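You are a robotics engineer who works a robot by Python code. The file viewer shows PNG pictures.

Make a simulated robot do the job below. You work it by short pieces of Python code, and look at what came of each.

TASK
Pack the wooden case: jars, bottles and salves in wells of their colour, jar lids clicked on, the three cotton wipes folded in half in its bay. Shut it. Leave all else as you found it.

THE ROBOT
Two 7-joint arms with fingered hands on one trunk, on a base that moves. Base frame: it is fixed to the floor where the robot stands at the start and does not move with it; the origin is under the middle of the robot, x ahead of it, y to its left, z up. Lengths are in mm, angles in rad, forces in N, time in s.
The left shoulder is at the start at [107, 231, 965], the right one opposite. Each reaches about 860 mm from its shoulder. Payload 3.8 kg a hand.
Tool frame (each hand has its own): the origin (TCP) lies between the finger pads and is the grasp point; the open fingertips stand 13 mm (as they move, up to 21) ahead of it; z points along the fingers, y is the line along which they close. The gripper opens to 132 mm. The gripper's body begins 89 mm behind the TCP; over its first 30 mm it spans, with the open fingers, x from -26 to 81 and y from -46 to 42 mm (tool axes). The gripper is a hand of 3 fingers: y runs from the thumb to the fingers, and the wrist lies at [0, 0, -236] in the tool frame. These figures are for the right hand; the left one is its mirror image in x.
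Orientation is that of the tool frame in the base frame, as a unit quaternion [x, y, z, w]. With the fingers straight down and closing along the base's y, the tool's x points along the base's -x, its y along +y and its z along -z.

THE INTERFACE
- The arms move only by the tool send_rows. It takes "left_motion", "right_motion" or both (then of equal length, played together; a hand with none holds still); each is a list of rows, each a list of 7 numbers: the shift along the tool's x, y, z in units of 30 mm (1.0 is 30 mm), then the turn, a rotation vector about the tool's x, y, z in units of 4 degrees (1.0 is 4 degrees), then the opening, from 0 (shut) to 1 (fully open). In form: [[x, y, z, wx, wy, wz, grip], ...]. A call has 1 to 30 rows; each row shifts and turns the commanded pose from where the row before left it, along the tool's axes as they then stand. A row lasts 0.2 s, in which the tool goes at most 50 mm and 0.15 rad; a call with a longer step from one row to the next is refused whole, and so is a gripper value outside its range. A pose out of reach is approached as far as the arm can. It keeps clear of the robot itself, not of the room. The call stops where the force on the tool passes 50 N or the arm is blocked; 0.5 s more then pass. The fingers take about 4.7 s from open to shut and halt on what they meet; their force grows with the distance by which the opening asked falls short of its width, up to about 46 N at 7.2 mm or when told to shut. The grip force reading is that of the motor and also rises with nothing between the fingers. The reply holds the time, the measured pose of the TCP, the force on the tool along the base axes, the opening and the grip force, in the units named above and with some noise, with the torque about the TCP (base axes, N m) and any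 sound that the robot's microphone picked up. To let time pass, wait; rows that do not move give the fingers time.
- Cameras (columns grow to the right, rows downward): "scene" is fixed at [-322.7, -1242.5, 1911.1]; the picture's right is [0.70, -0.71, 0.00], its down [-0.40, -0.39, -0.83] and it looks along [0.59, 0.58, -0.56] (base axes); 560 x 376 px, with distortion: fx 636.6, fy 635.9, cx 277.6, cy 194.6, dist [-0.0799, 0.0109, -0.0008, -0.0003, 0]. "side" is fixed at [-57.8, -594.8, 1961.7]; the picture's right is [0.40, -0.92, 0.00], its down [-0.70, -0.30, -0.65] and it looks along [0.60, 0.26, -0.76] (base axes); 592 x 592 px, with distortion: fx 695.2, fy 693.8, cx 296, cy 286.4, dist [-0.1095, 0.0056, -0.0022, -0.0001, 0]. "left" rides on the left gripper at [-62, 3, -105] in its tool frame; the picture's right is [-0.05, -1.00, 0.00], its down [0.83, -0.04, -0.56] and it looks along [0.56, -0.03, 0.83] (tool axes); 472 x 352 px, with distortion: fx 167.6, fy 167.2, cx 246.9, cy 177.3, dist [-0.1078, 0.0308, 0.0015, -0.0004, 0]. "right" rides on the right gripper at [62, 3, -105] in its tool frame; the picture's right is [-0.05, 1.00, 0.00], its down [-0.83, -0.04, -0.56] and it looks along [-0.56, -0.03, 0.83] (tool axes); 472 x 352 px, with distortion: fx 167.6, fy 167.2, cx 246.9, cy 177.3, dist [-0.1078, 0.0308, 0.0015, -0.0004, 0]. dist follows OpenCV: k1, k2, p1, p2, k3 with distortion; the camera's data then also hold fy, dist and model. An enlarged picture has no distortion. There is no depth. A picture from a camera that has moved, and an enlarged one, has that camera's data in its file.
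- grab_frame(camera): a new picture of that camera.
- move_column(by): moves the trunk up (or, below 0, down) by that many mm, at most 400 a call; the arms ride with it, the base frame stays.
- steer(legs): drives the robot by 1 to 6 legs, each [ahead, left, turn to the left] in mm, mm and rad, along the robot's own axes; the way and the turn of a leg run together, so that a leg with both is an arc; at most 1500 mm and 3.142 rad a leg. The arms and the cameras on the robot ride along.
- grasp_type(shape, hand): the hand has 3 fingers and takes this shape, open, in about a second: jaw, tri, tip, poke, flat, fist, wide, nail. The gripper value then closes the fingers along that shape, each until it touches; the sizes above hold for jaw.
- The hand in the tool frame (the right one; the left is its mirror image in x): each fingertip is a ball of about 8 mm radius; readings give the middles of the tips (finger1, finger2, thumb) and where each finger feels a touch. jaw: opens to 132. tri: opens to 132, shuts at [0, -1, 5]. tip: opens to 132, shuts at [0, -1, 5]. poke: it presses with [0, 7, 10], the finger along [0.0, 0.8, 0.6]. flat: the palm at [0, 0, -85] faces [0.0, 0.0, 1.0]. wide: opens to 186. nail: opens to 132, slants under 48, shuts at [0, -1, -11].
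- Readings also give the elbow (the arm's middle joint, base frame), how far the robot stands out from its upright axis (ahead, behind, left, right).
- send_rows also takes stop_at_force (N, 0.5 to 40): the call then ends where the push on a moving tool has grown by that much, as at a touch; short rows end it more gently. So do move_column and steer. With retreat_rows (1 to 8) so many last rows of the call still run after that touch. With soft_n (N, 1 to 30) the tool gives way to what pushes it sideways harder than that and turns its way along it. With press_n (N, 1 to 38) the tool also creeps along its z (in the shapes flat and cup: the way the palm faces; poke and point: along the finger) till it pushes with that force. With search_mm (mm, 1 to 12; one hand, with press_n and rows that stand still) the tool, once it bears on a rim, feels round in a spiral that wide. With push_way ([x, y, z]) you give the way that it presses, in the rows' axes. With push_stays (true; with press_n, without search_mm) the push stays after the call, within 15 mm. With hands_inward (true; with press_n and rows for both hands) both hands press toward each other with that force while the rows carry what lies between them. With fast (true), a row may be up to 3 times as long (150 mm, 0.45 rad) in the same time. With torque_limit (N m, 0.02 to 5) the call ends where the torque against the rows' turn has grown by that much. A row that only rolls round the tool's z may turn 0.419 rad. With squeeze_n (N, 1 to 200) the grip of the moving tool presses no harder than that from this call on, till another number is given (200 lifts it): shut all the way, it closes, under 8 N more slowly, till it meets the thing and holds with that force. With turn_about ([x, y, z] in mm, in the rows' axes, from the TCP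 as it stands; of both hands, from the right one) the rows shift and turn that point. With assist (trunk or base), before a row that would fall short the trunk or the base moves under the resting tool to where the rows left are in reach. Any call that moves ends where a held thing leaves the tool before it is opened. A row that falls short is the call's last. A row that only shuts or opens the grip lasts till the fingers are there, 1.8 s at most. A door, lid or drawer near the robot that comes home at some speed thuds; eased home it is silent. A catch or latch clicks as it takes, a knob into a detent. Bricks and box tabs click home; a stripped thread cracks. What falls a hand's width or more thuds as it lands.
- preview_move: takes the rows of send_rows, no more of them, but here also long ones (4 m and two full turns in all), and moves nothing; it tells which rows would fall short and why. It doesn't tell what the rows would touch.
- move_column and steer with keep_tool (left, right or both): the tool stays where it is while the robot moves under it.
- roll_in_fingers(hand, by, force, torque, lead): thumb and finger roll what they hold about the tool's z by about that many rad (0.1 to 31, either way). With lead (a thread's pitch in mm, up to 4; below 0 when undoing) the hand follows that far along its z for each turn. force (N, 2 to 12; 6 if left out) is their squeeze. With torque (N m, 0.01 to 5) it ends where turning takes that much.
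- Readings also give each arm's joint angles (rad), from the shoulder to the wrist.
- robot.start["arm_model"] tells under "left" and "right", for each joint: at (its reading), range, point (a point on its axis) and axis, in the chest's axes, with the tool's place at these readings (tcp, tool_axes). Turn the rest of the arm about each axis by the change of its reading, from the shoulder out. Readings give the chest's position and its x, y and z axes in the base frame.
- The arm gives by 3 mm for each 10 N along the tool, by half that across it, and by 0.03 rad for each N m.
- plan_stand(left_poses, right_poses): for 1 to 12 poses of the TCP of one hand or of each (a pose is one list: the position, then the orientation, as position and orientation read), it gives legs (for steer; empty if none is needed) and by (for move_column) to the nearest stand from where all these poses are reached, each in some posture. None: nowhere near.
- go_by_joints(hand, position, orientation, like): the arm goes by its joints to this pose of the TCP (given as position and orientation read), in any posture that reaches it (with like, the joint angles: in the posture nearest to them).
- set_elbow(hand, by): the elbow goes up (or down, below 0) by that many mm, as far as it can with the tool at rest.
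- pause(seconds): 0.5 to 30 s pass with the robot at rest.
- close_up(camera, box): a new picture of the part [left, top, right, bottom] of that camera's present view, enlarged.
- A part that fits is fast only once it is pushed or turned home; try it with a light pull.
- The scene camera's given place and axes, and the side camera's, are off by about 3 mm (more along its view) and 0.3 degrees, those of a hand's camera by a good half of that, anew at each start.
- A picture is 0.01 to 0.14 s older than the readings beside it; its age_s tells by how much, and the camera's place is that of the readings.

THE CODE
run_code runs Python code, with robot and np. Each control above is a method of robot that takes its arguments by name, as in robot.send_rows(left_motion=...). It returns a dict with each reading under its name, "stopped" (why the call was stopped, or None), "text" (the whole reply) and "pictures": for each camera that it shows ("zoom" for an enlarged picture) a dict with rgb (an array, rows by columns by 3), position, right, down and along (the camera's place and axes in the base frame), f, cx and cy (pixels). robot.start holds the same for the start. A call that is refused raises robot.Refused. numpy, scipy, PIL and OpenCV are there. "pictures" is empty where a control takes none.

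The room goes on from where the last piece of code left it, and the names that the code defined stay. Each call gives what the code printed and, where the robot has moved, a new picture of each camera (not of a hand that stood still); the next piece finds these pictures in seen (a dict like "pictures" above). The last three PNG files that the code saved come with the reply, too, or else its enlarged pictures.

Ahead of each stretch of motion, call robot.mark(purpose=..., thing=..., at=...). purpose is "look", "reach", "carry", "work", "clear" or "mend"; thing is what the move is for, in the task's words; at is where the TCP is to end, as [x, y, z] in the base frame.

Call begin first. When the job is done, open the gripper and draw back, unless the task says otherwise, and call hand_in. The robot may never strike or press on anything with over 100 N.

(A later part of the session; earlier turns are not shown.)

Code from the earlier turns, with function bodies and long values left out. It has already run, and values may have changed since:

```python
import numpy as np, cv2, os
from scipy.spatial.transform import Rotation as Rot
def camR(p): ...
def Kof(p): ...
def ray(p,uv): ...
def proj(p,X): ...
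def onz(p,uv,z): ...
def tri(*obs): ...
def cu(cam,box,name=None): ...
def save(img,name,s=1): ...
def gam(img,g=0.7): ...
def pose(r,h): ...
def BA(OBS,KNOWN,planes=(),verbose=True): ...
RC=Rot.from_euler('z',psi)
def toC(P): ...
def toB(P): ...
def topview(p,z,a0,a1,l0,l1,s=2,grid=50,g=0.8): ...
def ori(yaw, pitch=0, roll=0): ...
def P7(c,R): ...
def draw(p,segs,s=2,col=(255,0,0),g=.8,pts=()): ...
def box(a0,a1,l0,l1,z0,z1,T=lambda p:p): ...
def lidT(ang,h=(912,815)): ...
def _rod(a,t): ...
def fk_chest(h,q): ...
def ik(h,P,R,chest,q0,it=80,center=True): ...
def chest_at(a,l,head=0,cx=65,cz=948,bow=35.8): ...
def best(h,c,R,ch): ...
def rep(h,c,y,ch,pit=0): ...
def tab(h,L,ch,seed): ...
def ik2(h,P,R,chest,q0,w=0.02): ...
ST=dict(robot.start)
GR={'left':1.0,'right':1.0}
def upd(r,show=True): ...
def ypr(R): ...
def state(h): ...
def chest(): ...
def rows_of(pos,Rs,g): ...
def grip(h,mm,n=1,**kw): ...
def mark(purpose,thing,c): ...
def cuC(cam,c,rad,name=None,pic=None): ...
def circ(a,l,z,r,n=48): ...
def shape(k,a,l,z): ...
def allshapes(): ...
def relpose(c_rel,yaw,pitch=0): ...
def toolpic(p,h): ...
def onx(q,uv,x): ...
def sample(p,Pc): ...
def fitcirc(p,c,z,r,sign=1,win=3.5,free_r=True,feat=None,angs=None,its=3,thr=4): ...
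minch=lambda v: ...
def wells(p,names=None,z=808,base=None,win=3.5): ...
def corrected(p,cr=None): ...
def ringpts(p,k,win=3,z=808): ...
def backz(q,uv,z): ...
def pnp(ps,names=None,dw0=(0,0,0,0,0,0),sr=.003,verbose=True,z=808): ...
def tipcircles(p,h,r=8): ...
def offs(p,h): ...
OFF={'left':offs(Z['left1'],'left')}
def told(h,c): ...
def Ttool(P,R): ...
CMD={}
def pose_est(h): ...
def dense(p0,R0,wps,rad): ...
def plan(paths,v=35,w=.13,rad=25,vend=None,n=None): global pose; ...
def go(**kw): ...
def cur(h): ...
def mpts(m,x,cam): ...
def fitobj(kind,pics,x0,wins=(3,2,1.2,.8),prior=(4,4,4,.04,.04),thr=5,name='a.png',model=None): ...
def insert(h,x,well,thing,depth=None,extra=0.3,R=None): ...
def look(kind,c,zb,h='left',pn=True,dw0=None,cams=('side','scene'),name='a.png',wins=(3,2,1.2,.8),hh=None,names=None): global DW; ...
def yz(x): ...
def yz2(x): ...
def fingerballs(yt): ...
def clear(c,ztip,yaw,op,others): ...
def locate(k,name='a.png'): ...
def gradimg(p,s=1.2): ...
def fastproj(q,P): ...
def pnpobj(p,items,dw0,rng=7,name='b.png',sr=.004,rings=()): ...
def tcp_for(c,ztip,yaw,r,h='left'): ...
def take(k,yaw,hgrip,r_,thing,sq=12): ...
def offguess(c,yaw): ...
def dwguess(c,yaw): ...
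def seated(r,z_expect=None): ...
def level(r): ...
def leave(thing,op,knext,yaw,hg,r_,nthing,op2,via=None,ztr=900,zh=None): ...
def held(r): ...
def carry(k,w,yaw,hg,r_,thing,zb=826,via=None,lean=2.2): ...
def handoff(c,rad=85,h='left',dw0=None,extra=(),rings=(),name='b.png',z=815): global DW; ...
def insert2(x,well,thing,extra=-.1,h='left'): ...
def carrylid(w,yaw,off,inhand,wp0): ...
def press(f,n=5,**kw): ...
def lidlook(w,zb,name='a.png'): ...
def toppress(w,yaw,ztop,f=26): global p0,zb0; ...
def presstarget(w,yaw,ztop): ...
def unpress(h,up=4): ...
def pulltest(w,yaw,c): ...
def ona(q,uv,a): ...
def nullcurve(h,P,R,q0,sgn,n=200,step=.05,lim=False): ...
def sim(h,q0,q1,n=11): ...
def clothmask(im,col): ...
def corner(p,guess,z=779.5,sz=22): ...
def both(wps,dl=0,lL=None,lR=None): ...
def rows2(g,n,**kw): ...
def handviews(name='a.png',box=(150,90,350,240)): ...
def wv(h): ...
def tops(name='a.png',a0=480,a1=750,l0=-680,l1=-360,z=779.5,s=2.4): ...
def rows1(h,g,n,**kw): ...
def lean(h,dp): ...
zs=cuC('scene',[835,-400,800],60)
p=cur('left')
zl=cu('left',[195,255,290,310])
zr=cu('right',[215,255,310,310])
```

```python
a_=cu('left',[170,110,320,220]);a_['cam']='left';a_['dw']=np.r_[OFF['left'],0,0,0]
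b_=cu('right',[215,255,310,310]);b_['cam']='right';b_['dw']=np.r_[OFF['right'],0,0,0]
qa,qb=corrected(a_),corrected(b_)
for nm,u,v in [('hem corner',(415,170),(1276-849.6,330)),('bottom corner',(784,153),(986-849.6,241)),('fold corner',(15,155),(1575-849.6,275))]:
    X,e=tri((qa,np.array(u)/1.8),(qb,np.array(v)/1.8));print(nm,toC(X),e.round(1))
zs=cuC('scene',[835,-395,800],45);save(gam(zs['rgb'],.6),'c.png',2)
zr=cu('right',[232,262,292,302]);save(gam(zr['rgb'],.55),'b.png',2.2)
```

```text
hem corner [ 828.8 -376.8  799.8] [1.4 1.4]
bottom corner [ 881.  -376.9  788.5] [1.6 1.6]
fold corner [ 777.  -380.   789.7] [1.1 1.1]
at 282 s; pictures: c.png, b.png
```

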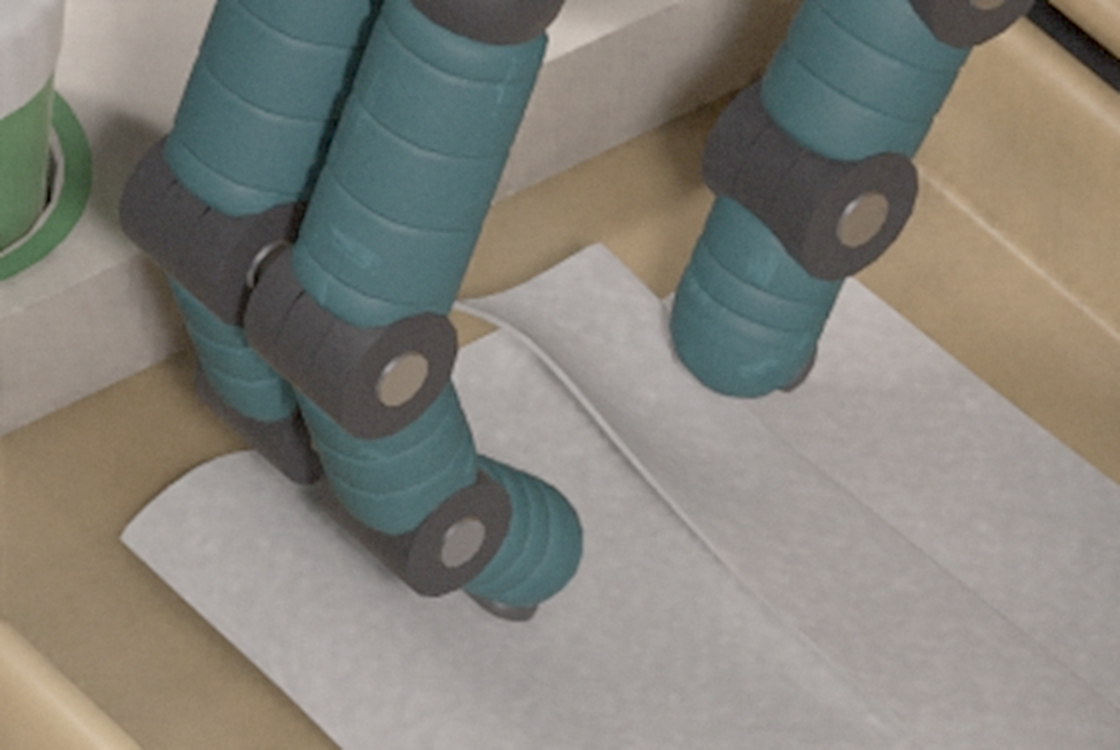

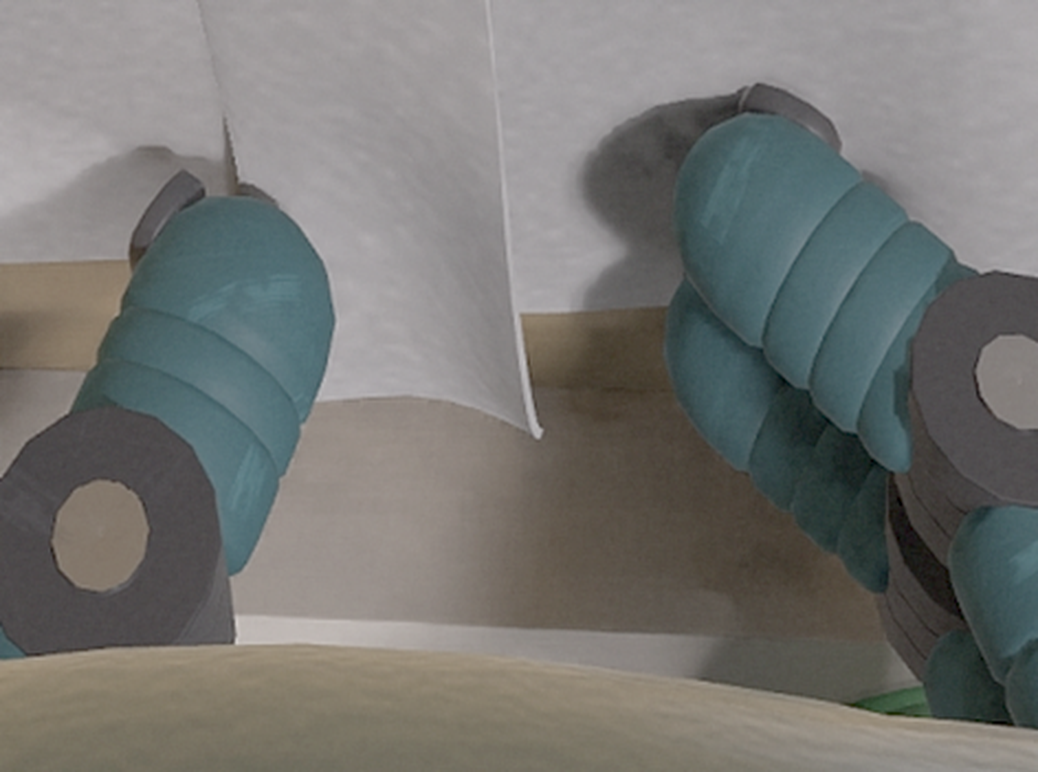

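```python
def hrows(h,steps):
    """steps: (da,dl,dz,dpitch,w) in case axes, from the commanded/measured pose; returns rows"""
    p,R=pose_est(h);rows=[]
    for da,dl,dz,dp,w in steps:
        Rn=RC*Rot.from_euler('y',-dp,degrees=True)*RC.inv()*R
        rows.append([*(R.inv().apply(toB([da,dl,dz]))/30),*((R.inv()*Rn).as_rotvec()/np.radians(4)),w/132]);R=Rn
    return rows
def hsend(left=None,right=None,**kw):
    d={}
    if left is not None: d['left_motion']=hrows('left',left);GR['left']=left[-1][4]/132
    if right is not None: d['right_motion']=hrows('right',right);GR['right']=right[-1][4]/132
    r=robot.send_rows(**d,**kw)
    for h,x in(('left',left),('right',right)):
        if x is not None: CMD.pop(h,None)
    return upd(r)
def prof(name='a.png'):
    zl=cu('left',[195,255,290,310]);zr=cu('right',[215,255,310,310])
    save(np.hstack([gam(zl['rgb'],.55),gam(zr['rgb'],.55)]),name,1.8)
print(toB([1,0,0]))
st=[(2.3,0,0.15,0,w) for w in(24,20,16,12)]
r=hsend(left=st,right=st)
prof();handviews('c.png',(170,110,320,220))
```

```text
[ 1.  -0.2  0. ]
t 283.7 stopped: None
   | left joints allow a turn about the tool's z of: [3.84, -2.094]
   | right joints allow a turn about the tool's z of: [5.236, -0.698]
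  left [ 848.8 -394.4  809.3] ypr [90.   3.9  0.1] F [-0.2 -0.4  0. ] w 9.5 gf 6.0 marg 0.67 q [2.17, 0.78, -1.63, 1.26, -1.38, 1.34, 0.91] el [ 627.2 -183.6 1096. ]
  right [ 853.5 -581.4  809.7] ypr [90.2  3.8 -0.1] F [ 0.  -0.2  0. ] w 10.2 gf 7.5 marg 0.55 q [2.05, 0.8, -1.41, 1.27, 1.61, -1.46, -2.21] el [ 637.1 -801.4 1065. ]
at 284 s; pictures: scene, right, left, side, a.png, c.png
```

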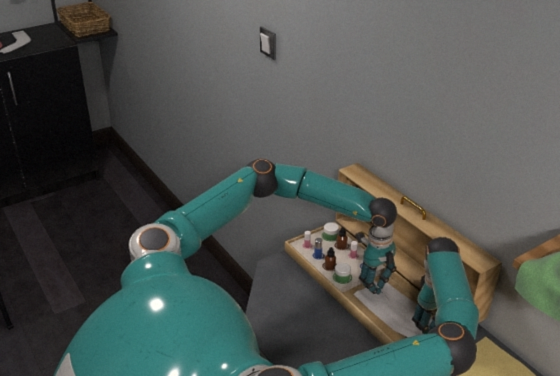

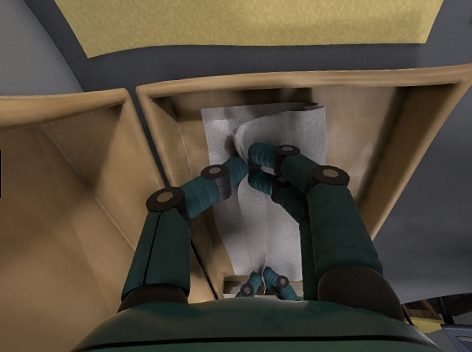

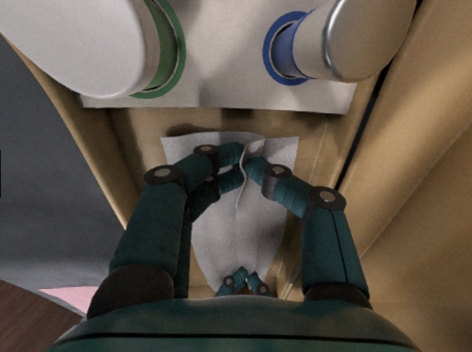

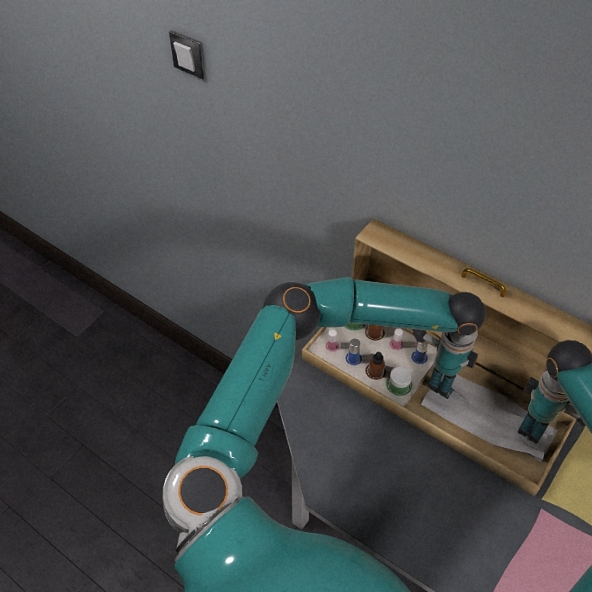

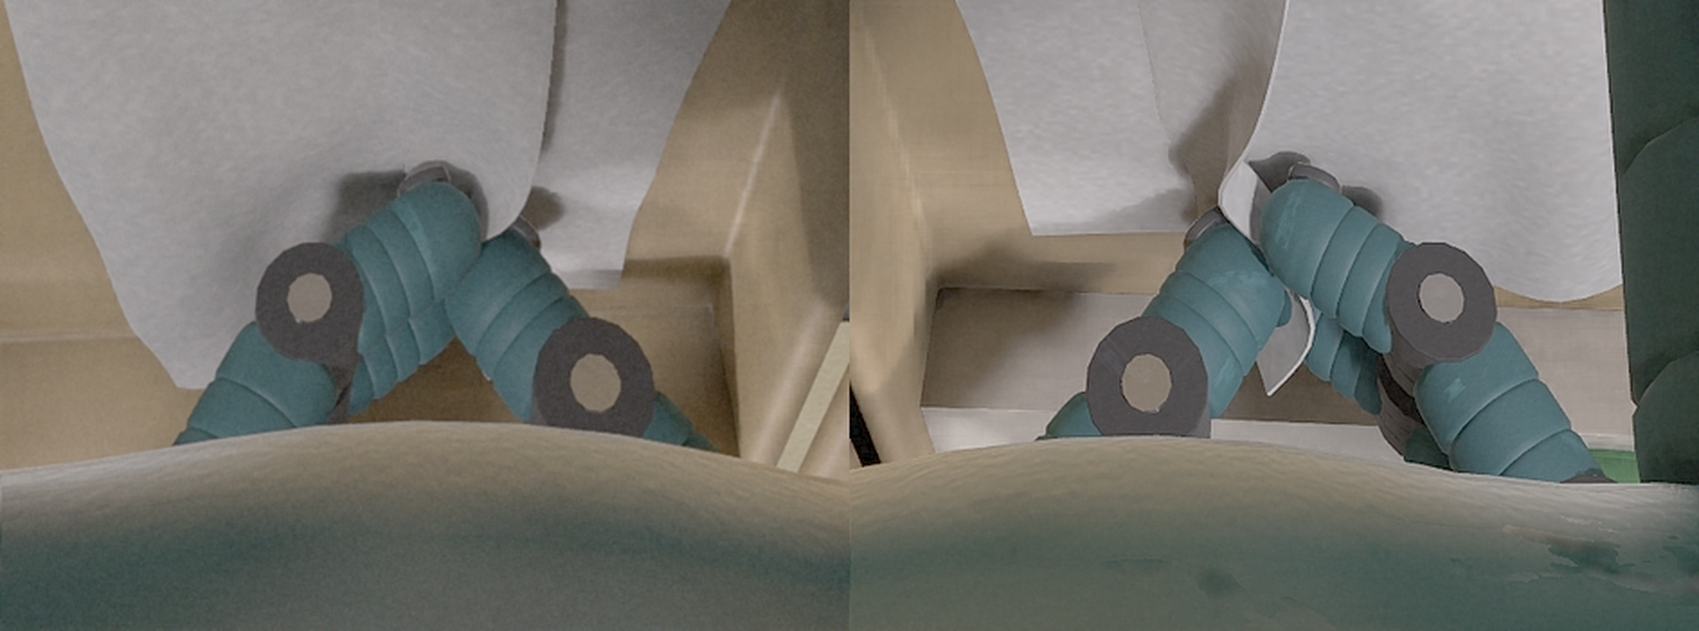

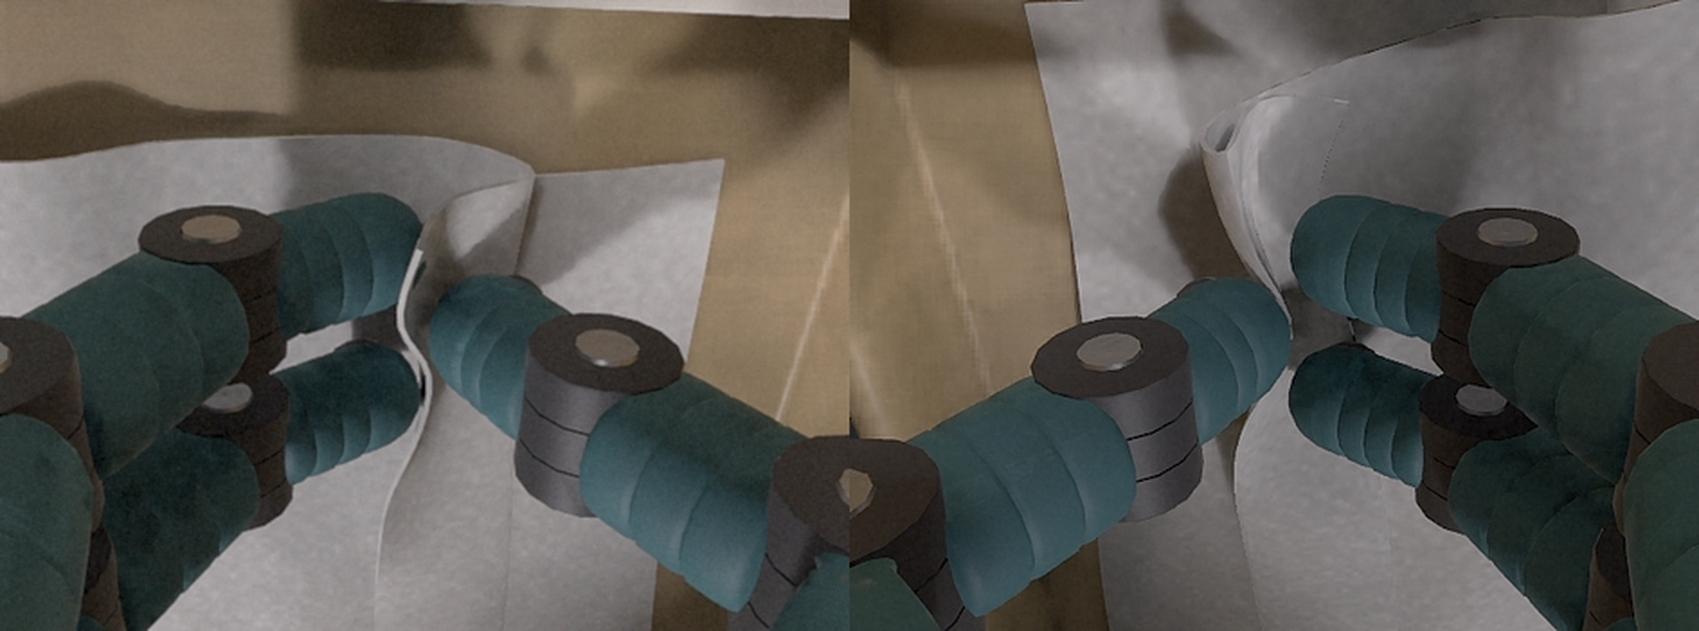

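```python
stR=[(-2,0,0,0,22),(-2,0,2,0,30),(-2,0,4,0,34),(0,0,4,0,34),(0,0,4,0,34),(0,0,2,0,34),(0,0,0,0,34)]
stL=[(0,0,0,0,10),(0,0,0,0,10),(3,0,6,0,10),(6,0,5,0,10),(7,0,0,0,10),(7,0,-4,0,10),(4,0,-4,0,10)]
r=hsend(left=stL,right=stR)
prof();handviews('c.png',(150,90,350,260))
z2=cuC('side',[825,-500,800],170);save(gam(z2['rgb'],.7),'b.png',1.6)
```

```text
t 286.2 stopped: None
   | left joints allow a turn about the tool's z of: [3.665, -2.269]
   | right joints allow a turn about the tool's z of: [5.236, -0.698]
  left [ 876.4 -394.8  812.4] ypr [89.9  3.9  0.1] F [-0.3 -0.5  0.3] w 9.5 gf 0.1 marg 0.64 q [2.16, 0.71, -1.62, 1.08, -1.36, 1.36, 0.8] el [ 632.9 -204.8 1088. ]
  right [ 847.4 -581.9  824.8] ypr [90.2  3.9 -0.1] F [ 0.3 -0.1 -0.2] w 34.5 gf 0.0 marg 0.52 q [2.06, 0.82, -1.4, 1.31, 1.62, -1.48, -2.19] el [ 635.  -805.7 1072. ]
at 287 s; pictures: scene, right, left, side, a.png, c.png, b.png
```

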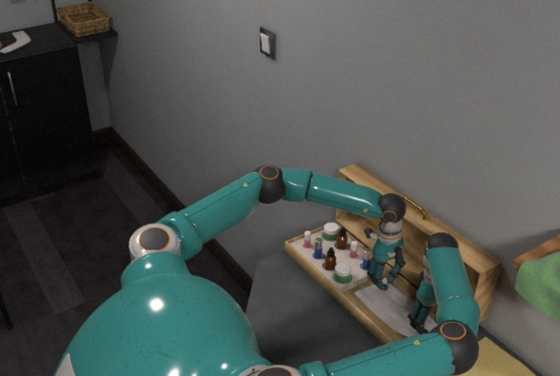

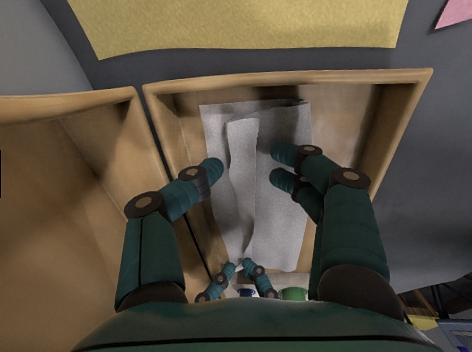

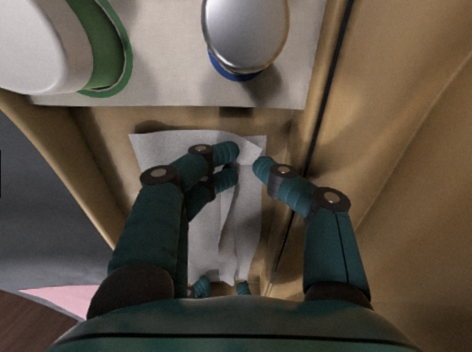

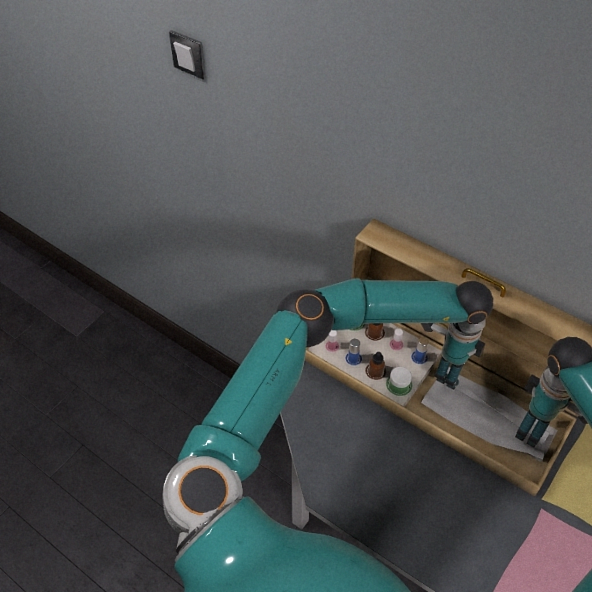

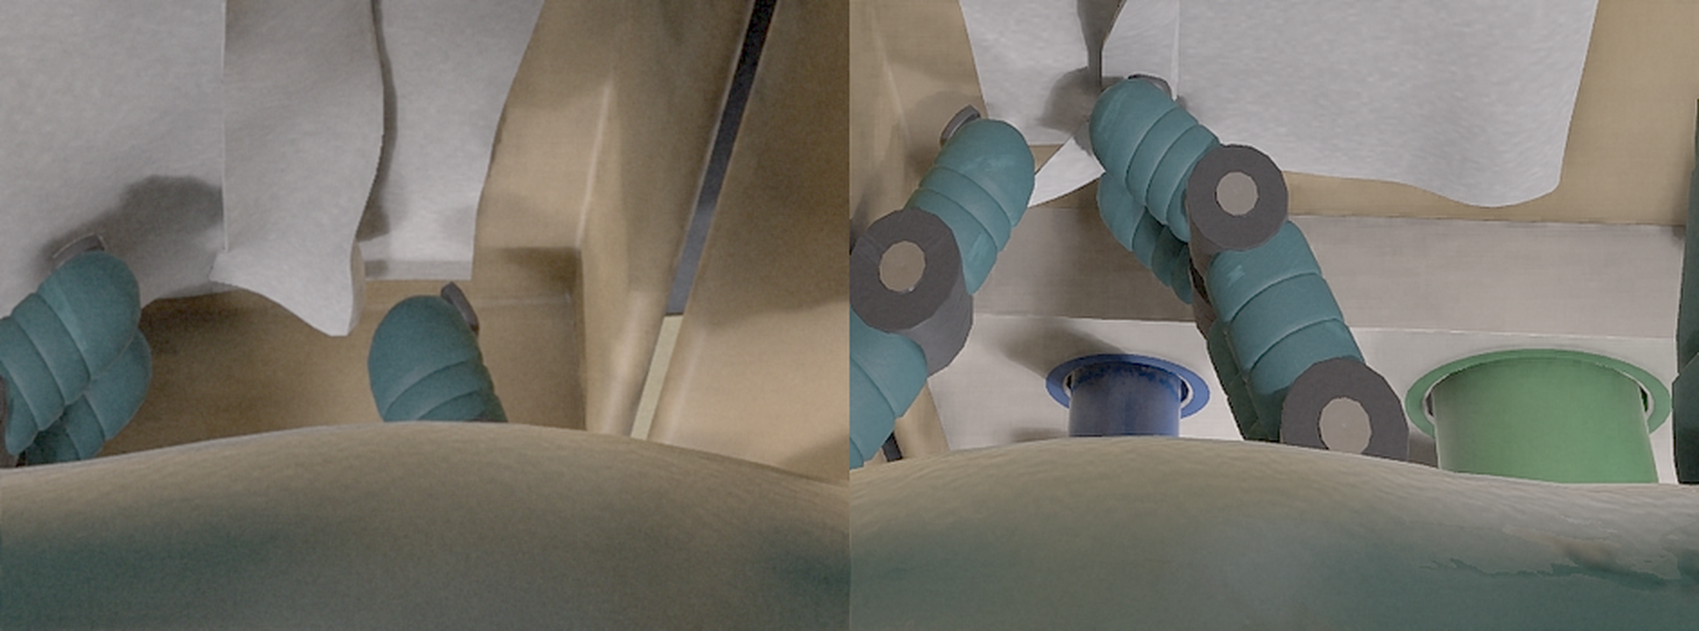

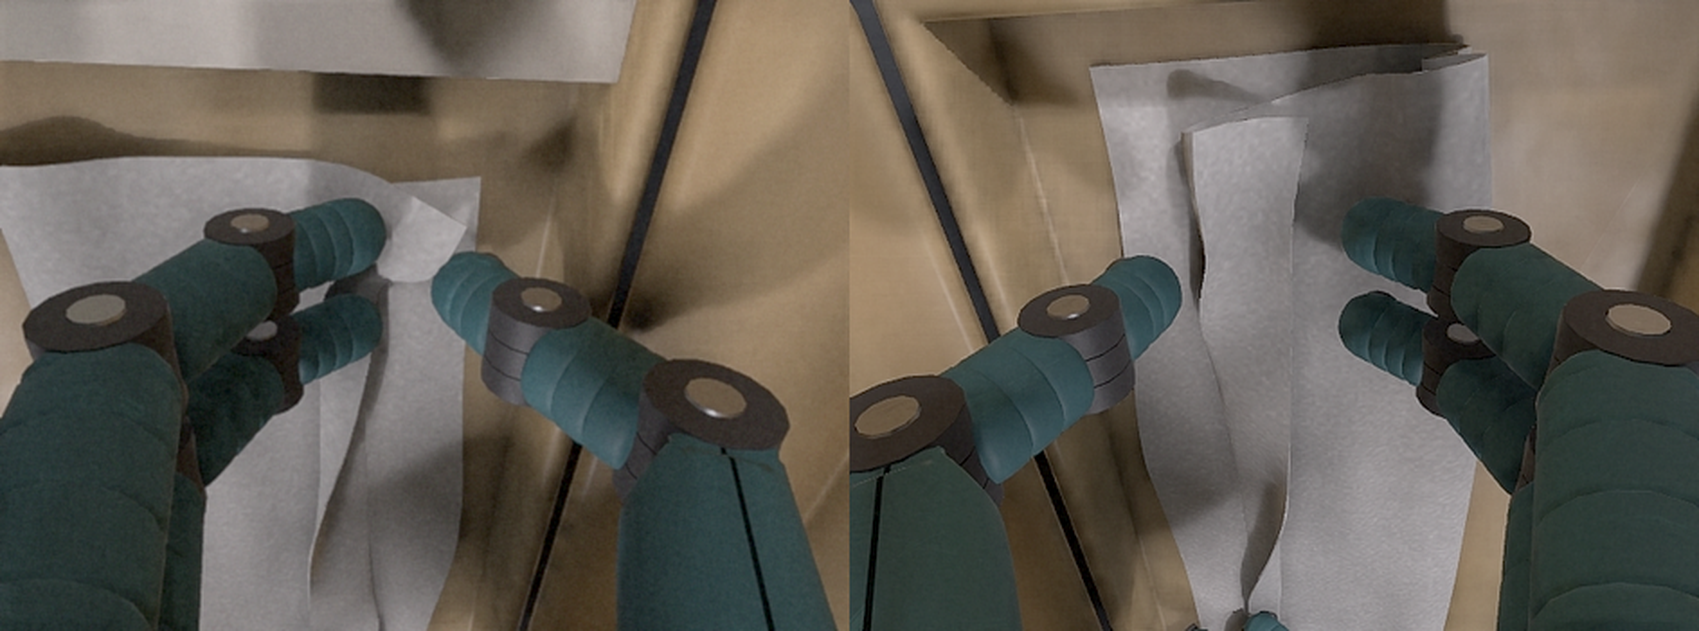

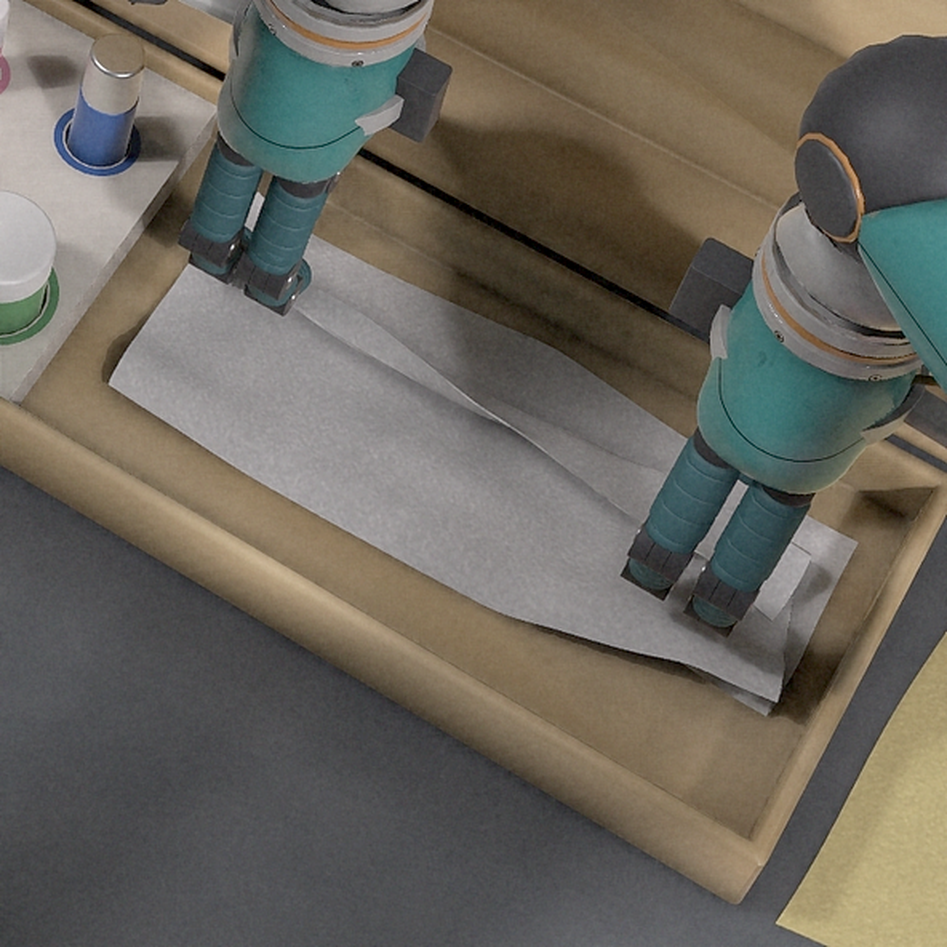

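```python
zd=cuC('side',[845,-490,800],95)
zr=cu('right',[205,170,285,275]);zr['cam']='right';zr['dw']=np.r_[OFF['right'],0,0,0]
zl=cu('left',[190,170,270,290]);zl['cam']='left';zl['dw']=np.r_[OFF['left'],0,0,0]
def cs(im,lo=2,hi=99.5):
    g=im.astype(float);a,b=np.percentile(g,[lo,hi]);return np.clip((g-a)/(b-a)*255,0,255).astype(np.uint8)
save(np.vstack([cs(topview(q,800,815,895,-620,-380,5,grid=10,g=1.0),20) for q in(zd,zl,zr)]),'a.png')
save(np.hstack([cs(zl['rgb'],15),cs(zr['rgb'],15)]),'b.png',1.8)
```

```text
at 287 s; pictures: a.png, b.png
```

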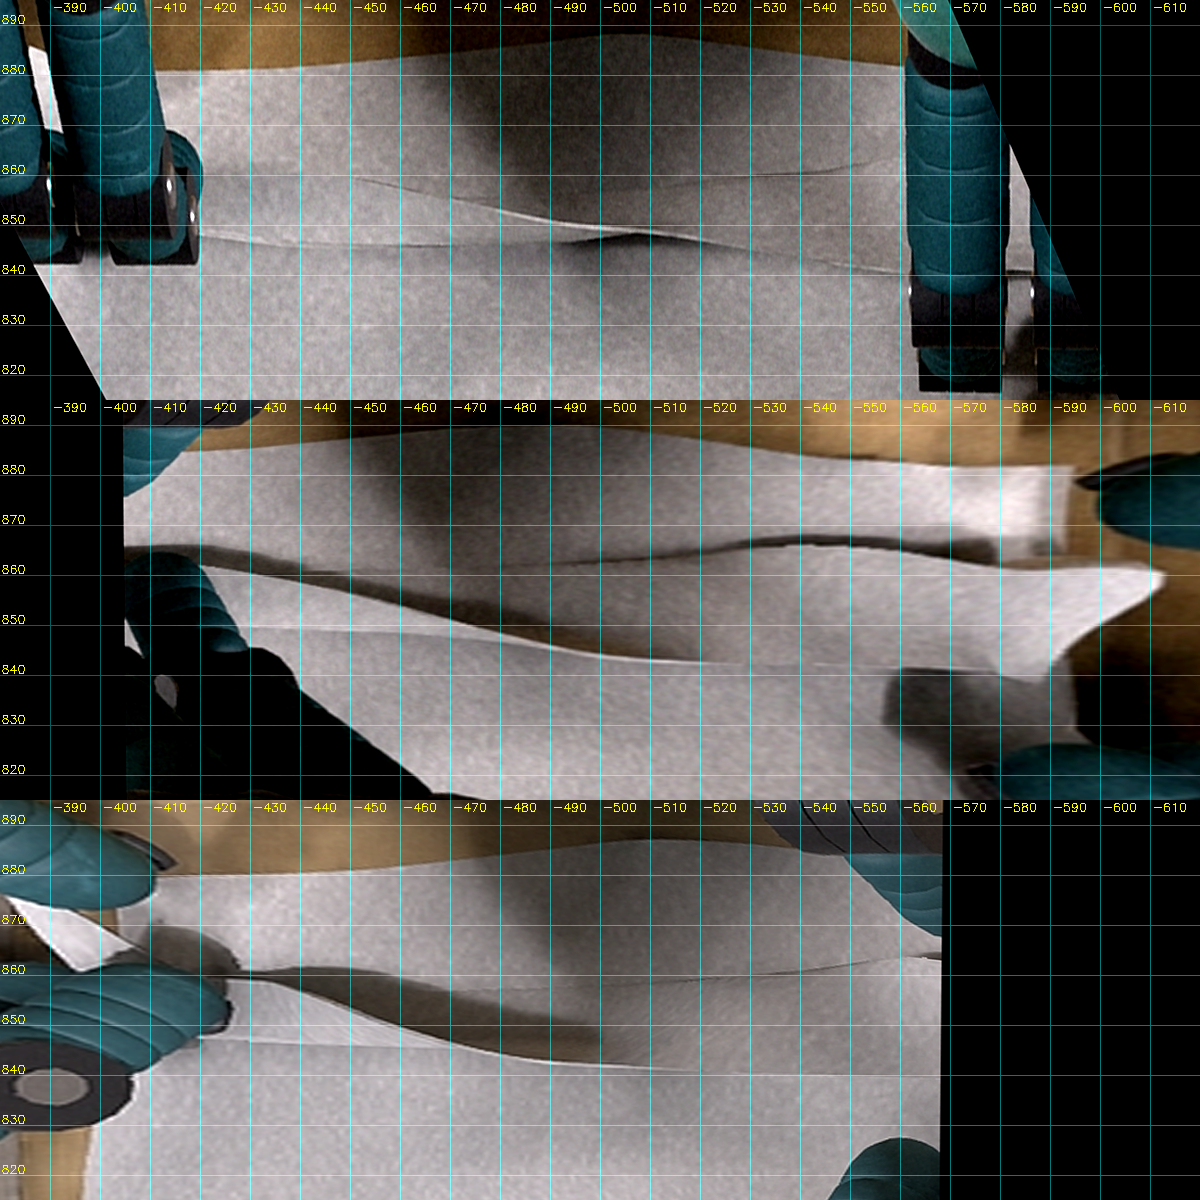

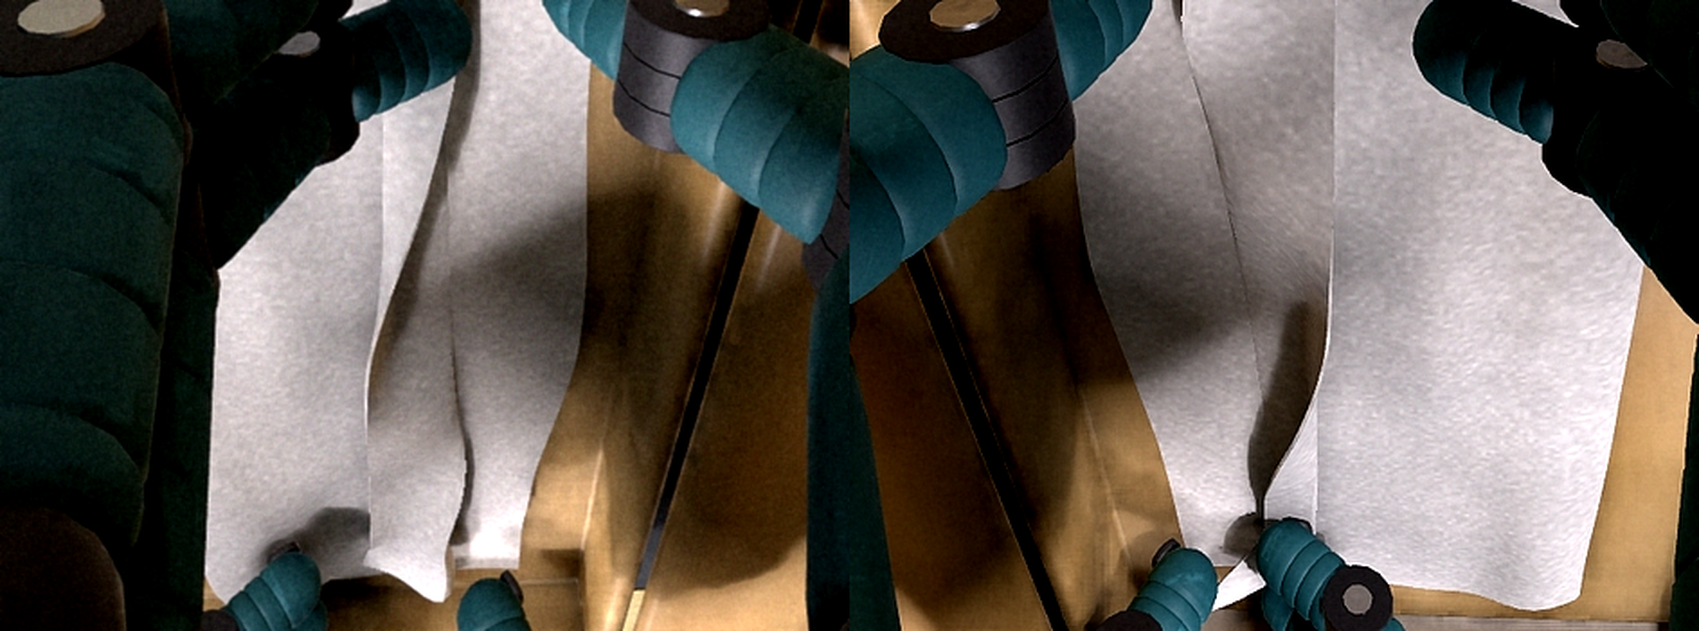

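```python
mark('work','white cotton wipe',[852,-478,805])
CMD.clear();pl,pr=cur('left'),cur('right')
tl=told('left',[839,-480,0]);tl[2]=809.5
r=go(left=[(pl+[-4,0,18],None),(tl+[0,0,20],ori(90,4)),(tl,ori(90,4))],right=[(pr+[0,-4,3],None),(pr+[0,-14,6],None),(pr+[0,-14,6.5],None)],gl=26,gfrom=1,v=[10,22,7],rad=8)
handviews('c.png',(170,110,320,220))
zr=cu('right',[205,200,305,280]);save(cs(zr['rgb'],5),'a.png',2)
```

```text
t 288.9 stopped: None
   | left joints allow a turn about the tool's z of: [3.84, -2.094]
   | right joints allow a turn about the tool's z of: [5.236, -0.698]
  left [ 844.3 -476.8  809.8] ypr [90.   4.1  0.1] F [ 0.1 -0.5 -0.2] w 25.2 gf 0.0 marg 0.64 q [2.2, 0.57, -1.61, 1.12, -1.38, 1.36, 0.98] el [ 637.1 -251.2 1089.1]
  right [ 847.6 -594.9  832. ] ypr [90.2  3.9 -0.1] F [-0.  -0.3 -0.2] w 34.5 gf 0.1 marg 0.51 q [2.06, 0.86, -1.39, 1.33, 1.62, -1.5, -2.2] el [ 631.5 -816.9 1075. ]
at 289 s; pictures: scene, right, left, side, c.png, a.png
```

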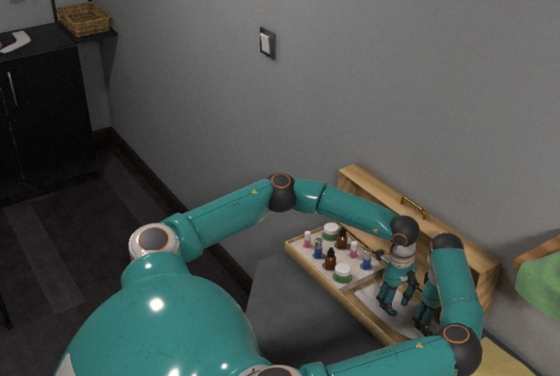

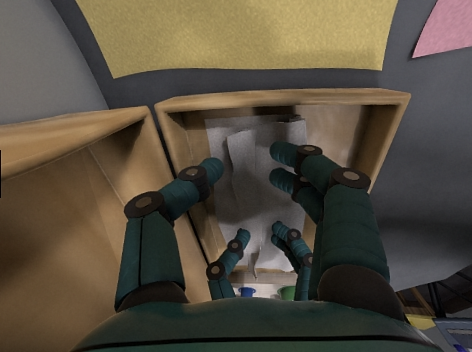

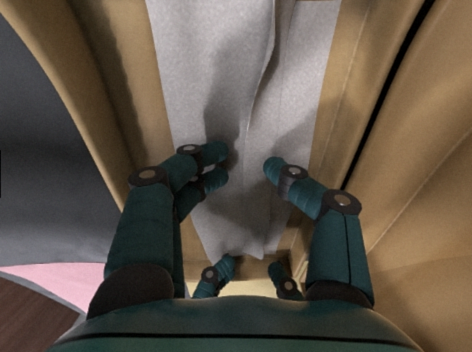

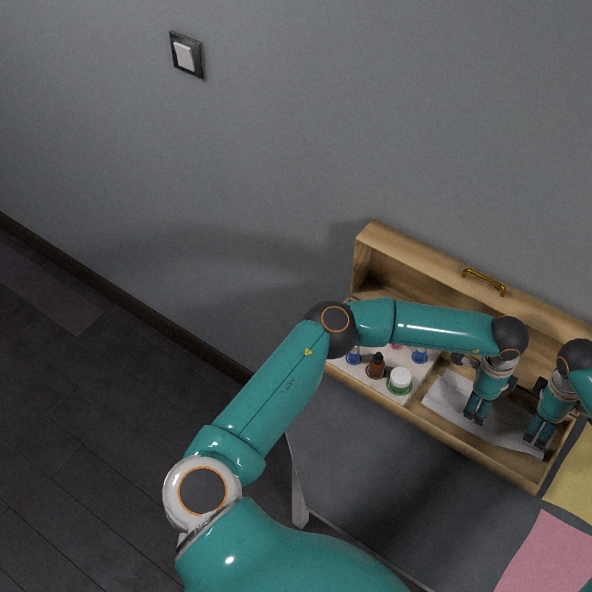

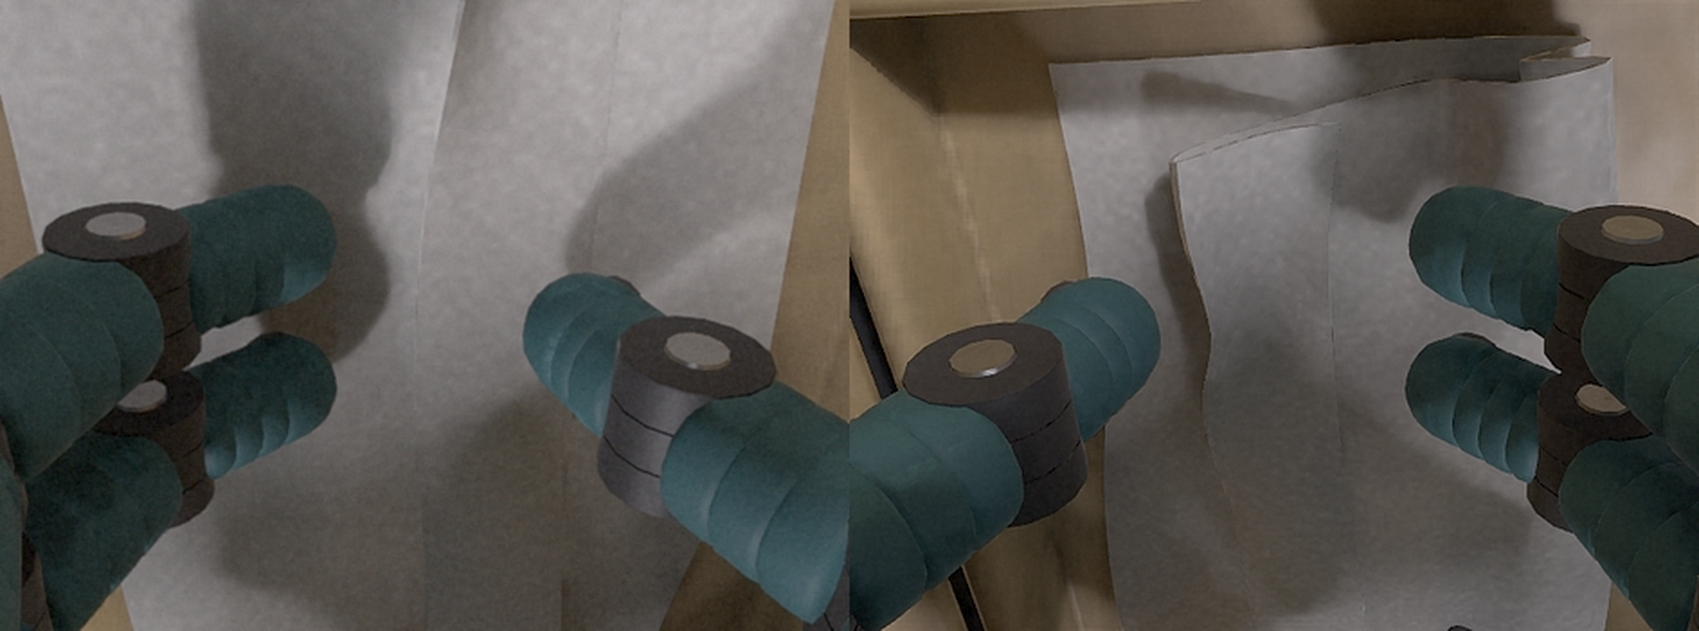

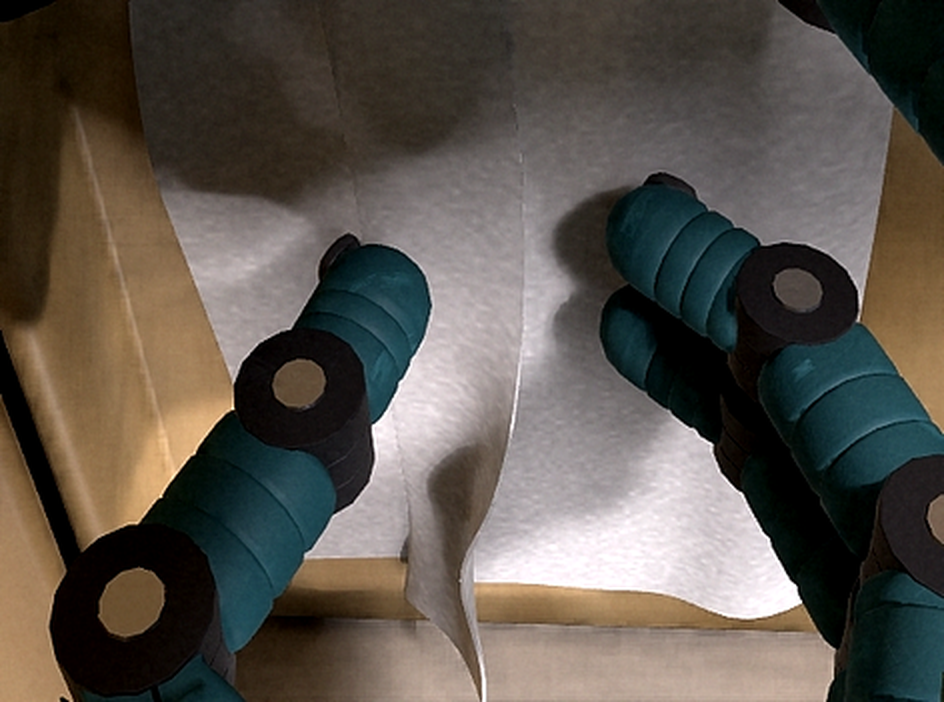

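```python
zr=cu('right',[225,245,285,295]);zr['cam']='right';zr['dw']=np.r_[OFF['right'],0,0,0]
zl=cu('left',[215,0,345,130]);zl['cam']='left';zl['dw']=np.r_[OFF['left'],0,0,0]
zd=cuC('side',[845,-410,800],60)
save(np.hstack([cs(zl['rgb'],5),cs(zr['rgb'],5)]),'a.png',2) if zl['rgb'].shape[0]==zr['rgb'].shape[0] else (save(cs(zl['rgb'],5),'a.png',2),save(cs(zr['rgb'],5),'c.png',2))
save(cs(zd['rgb'],5),'b.png',1.5);print(zl['rgb'].shape,zr['rgb'].shape)
```

```text
(351, 472, 3) (351, 472, 3)
at 289 s; pictures: a.png, b.png
```

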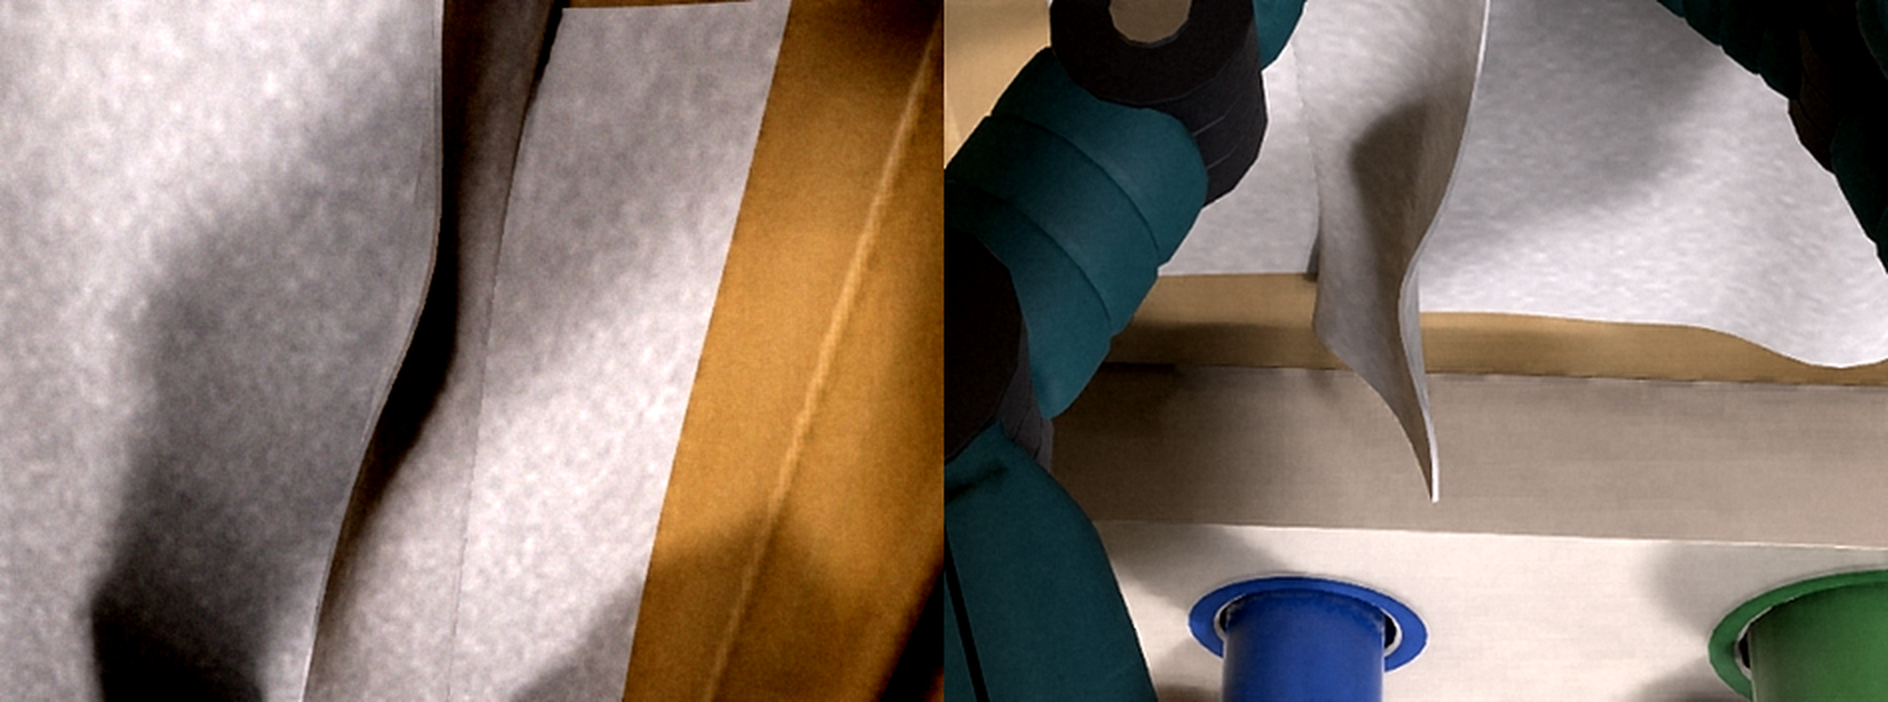

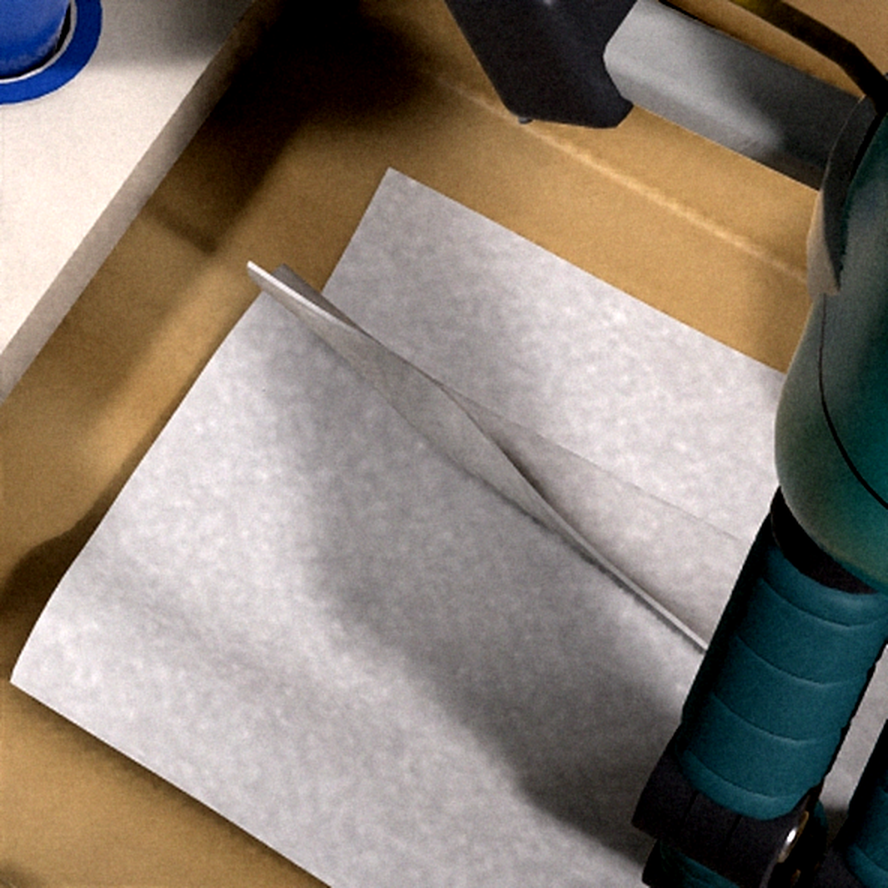

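```python
mark('work','white cotton wipe',[873,-394,807])
CMD.clear();pl=cur('left')
tl=told('left',[847,-394,0]);tl[2]=813
r=go(left=[(pl+[5,15,4],None),(tl,ori(90,3))],v=[10,18],rad=8,show=False)
r=grip('left',0,1,squeeze_n=10)
zr=cu('right',[215,245,300,305]);save(cs(zr['rgb'],5),'a.png',2)
zl=cu('left',[170,110,320,220]);save(gam(zl['rgb'],.7),'c.png',2)
```

```text
t 292.5 stopped: None
   | left joints allow a turn about the tool's z of: [3.84, -2.094]
  left [ 852.  -391.6  812.1] ypr [90.   3.2 -0.1] F [ 0.2 -0.6 -0.4] w 0.0 gf 10.0 marg 0.64 q [2.16, 0.78, -1.6, 1.24, -1.38, 1.36, 0.88] el [ 628.1 -183.5 1091.8]
at 293 s; pictures: scene, left, side, a.png, c.png
```

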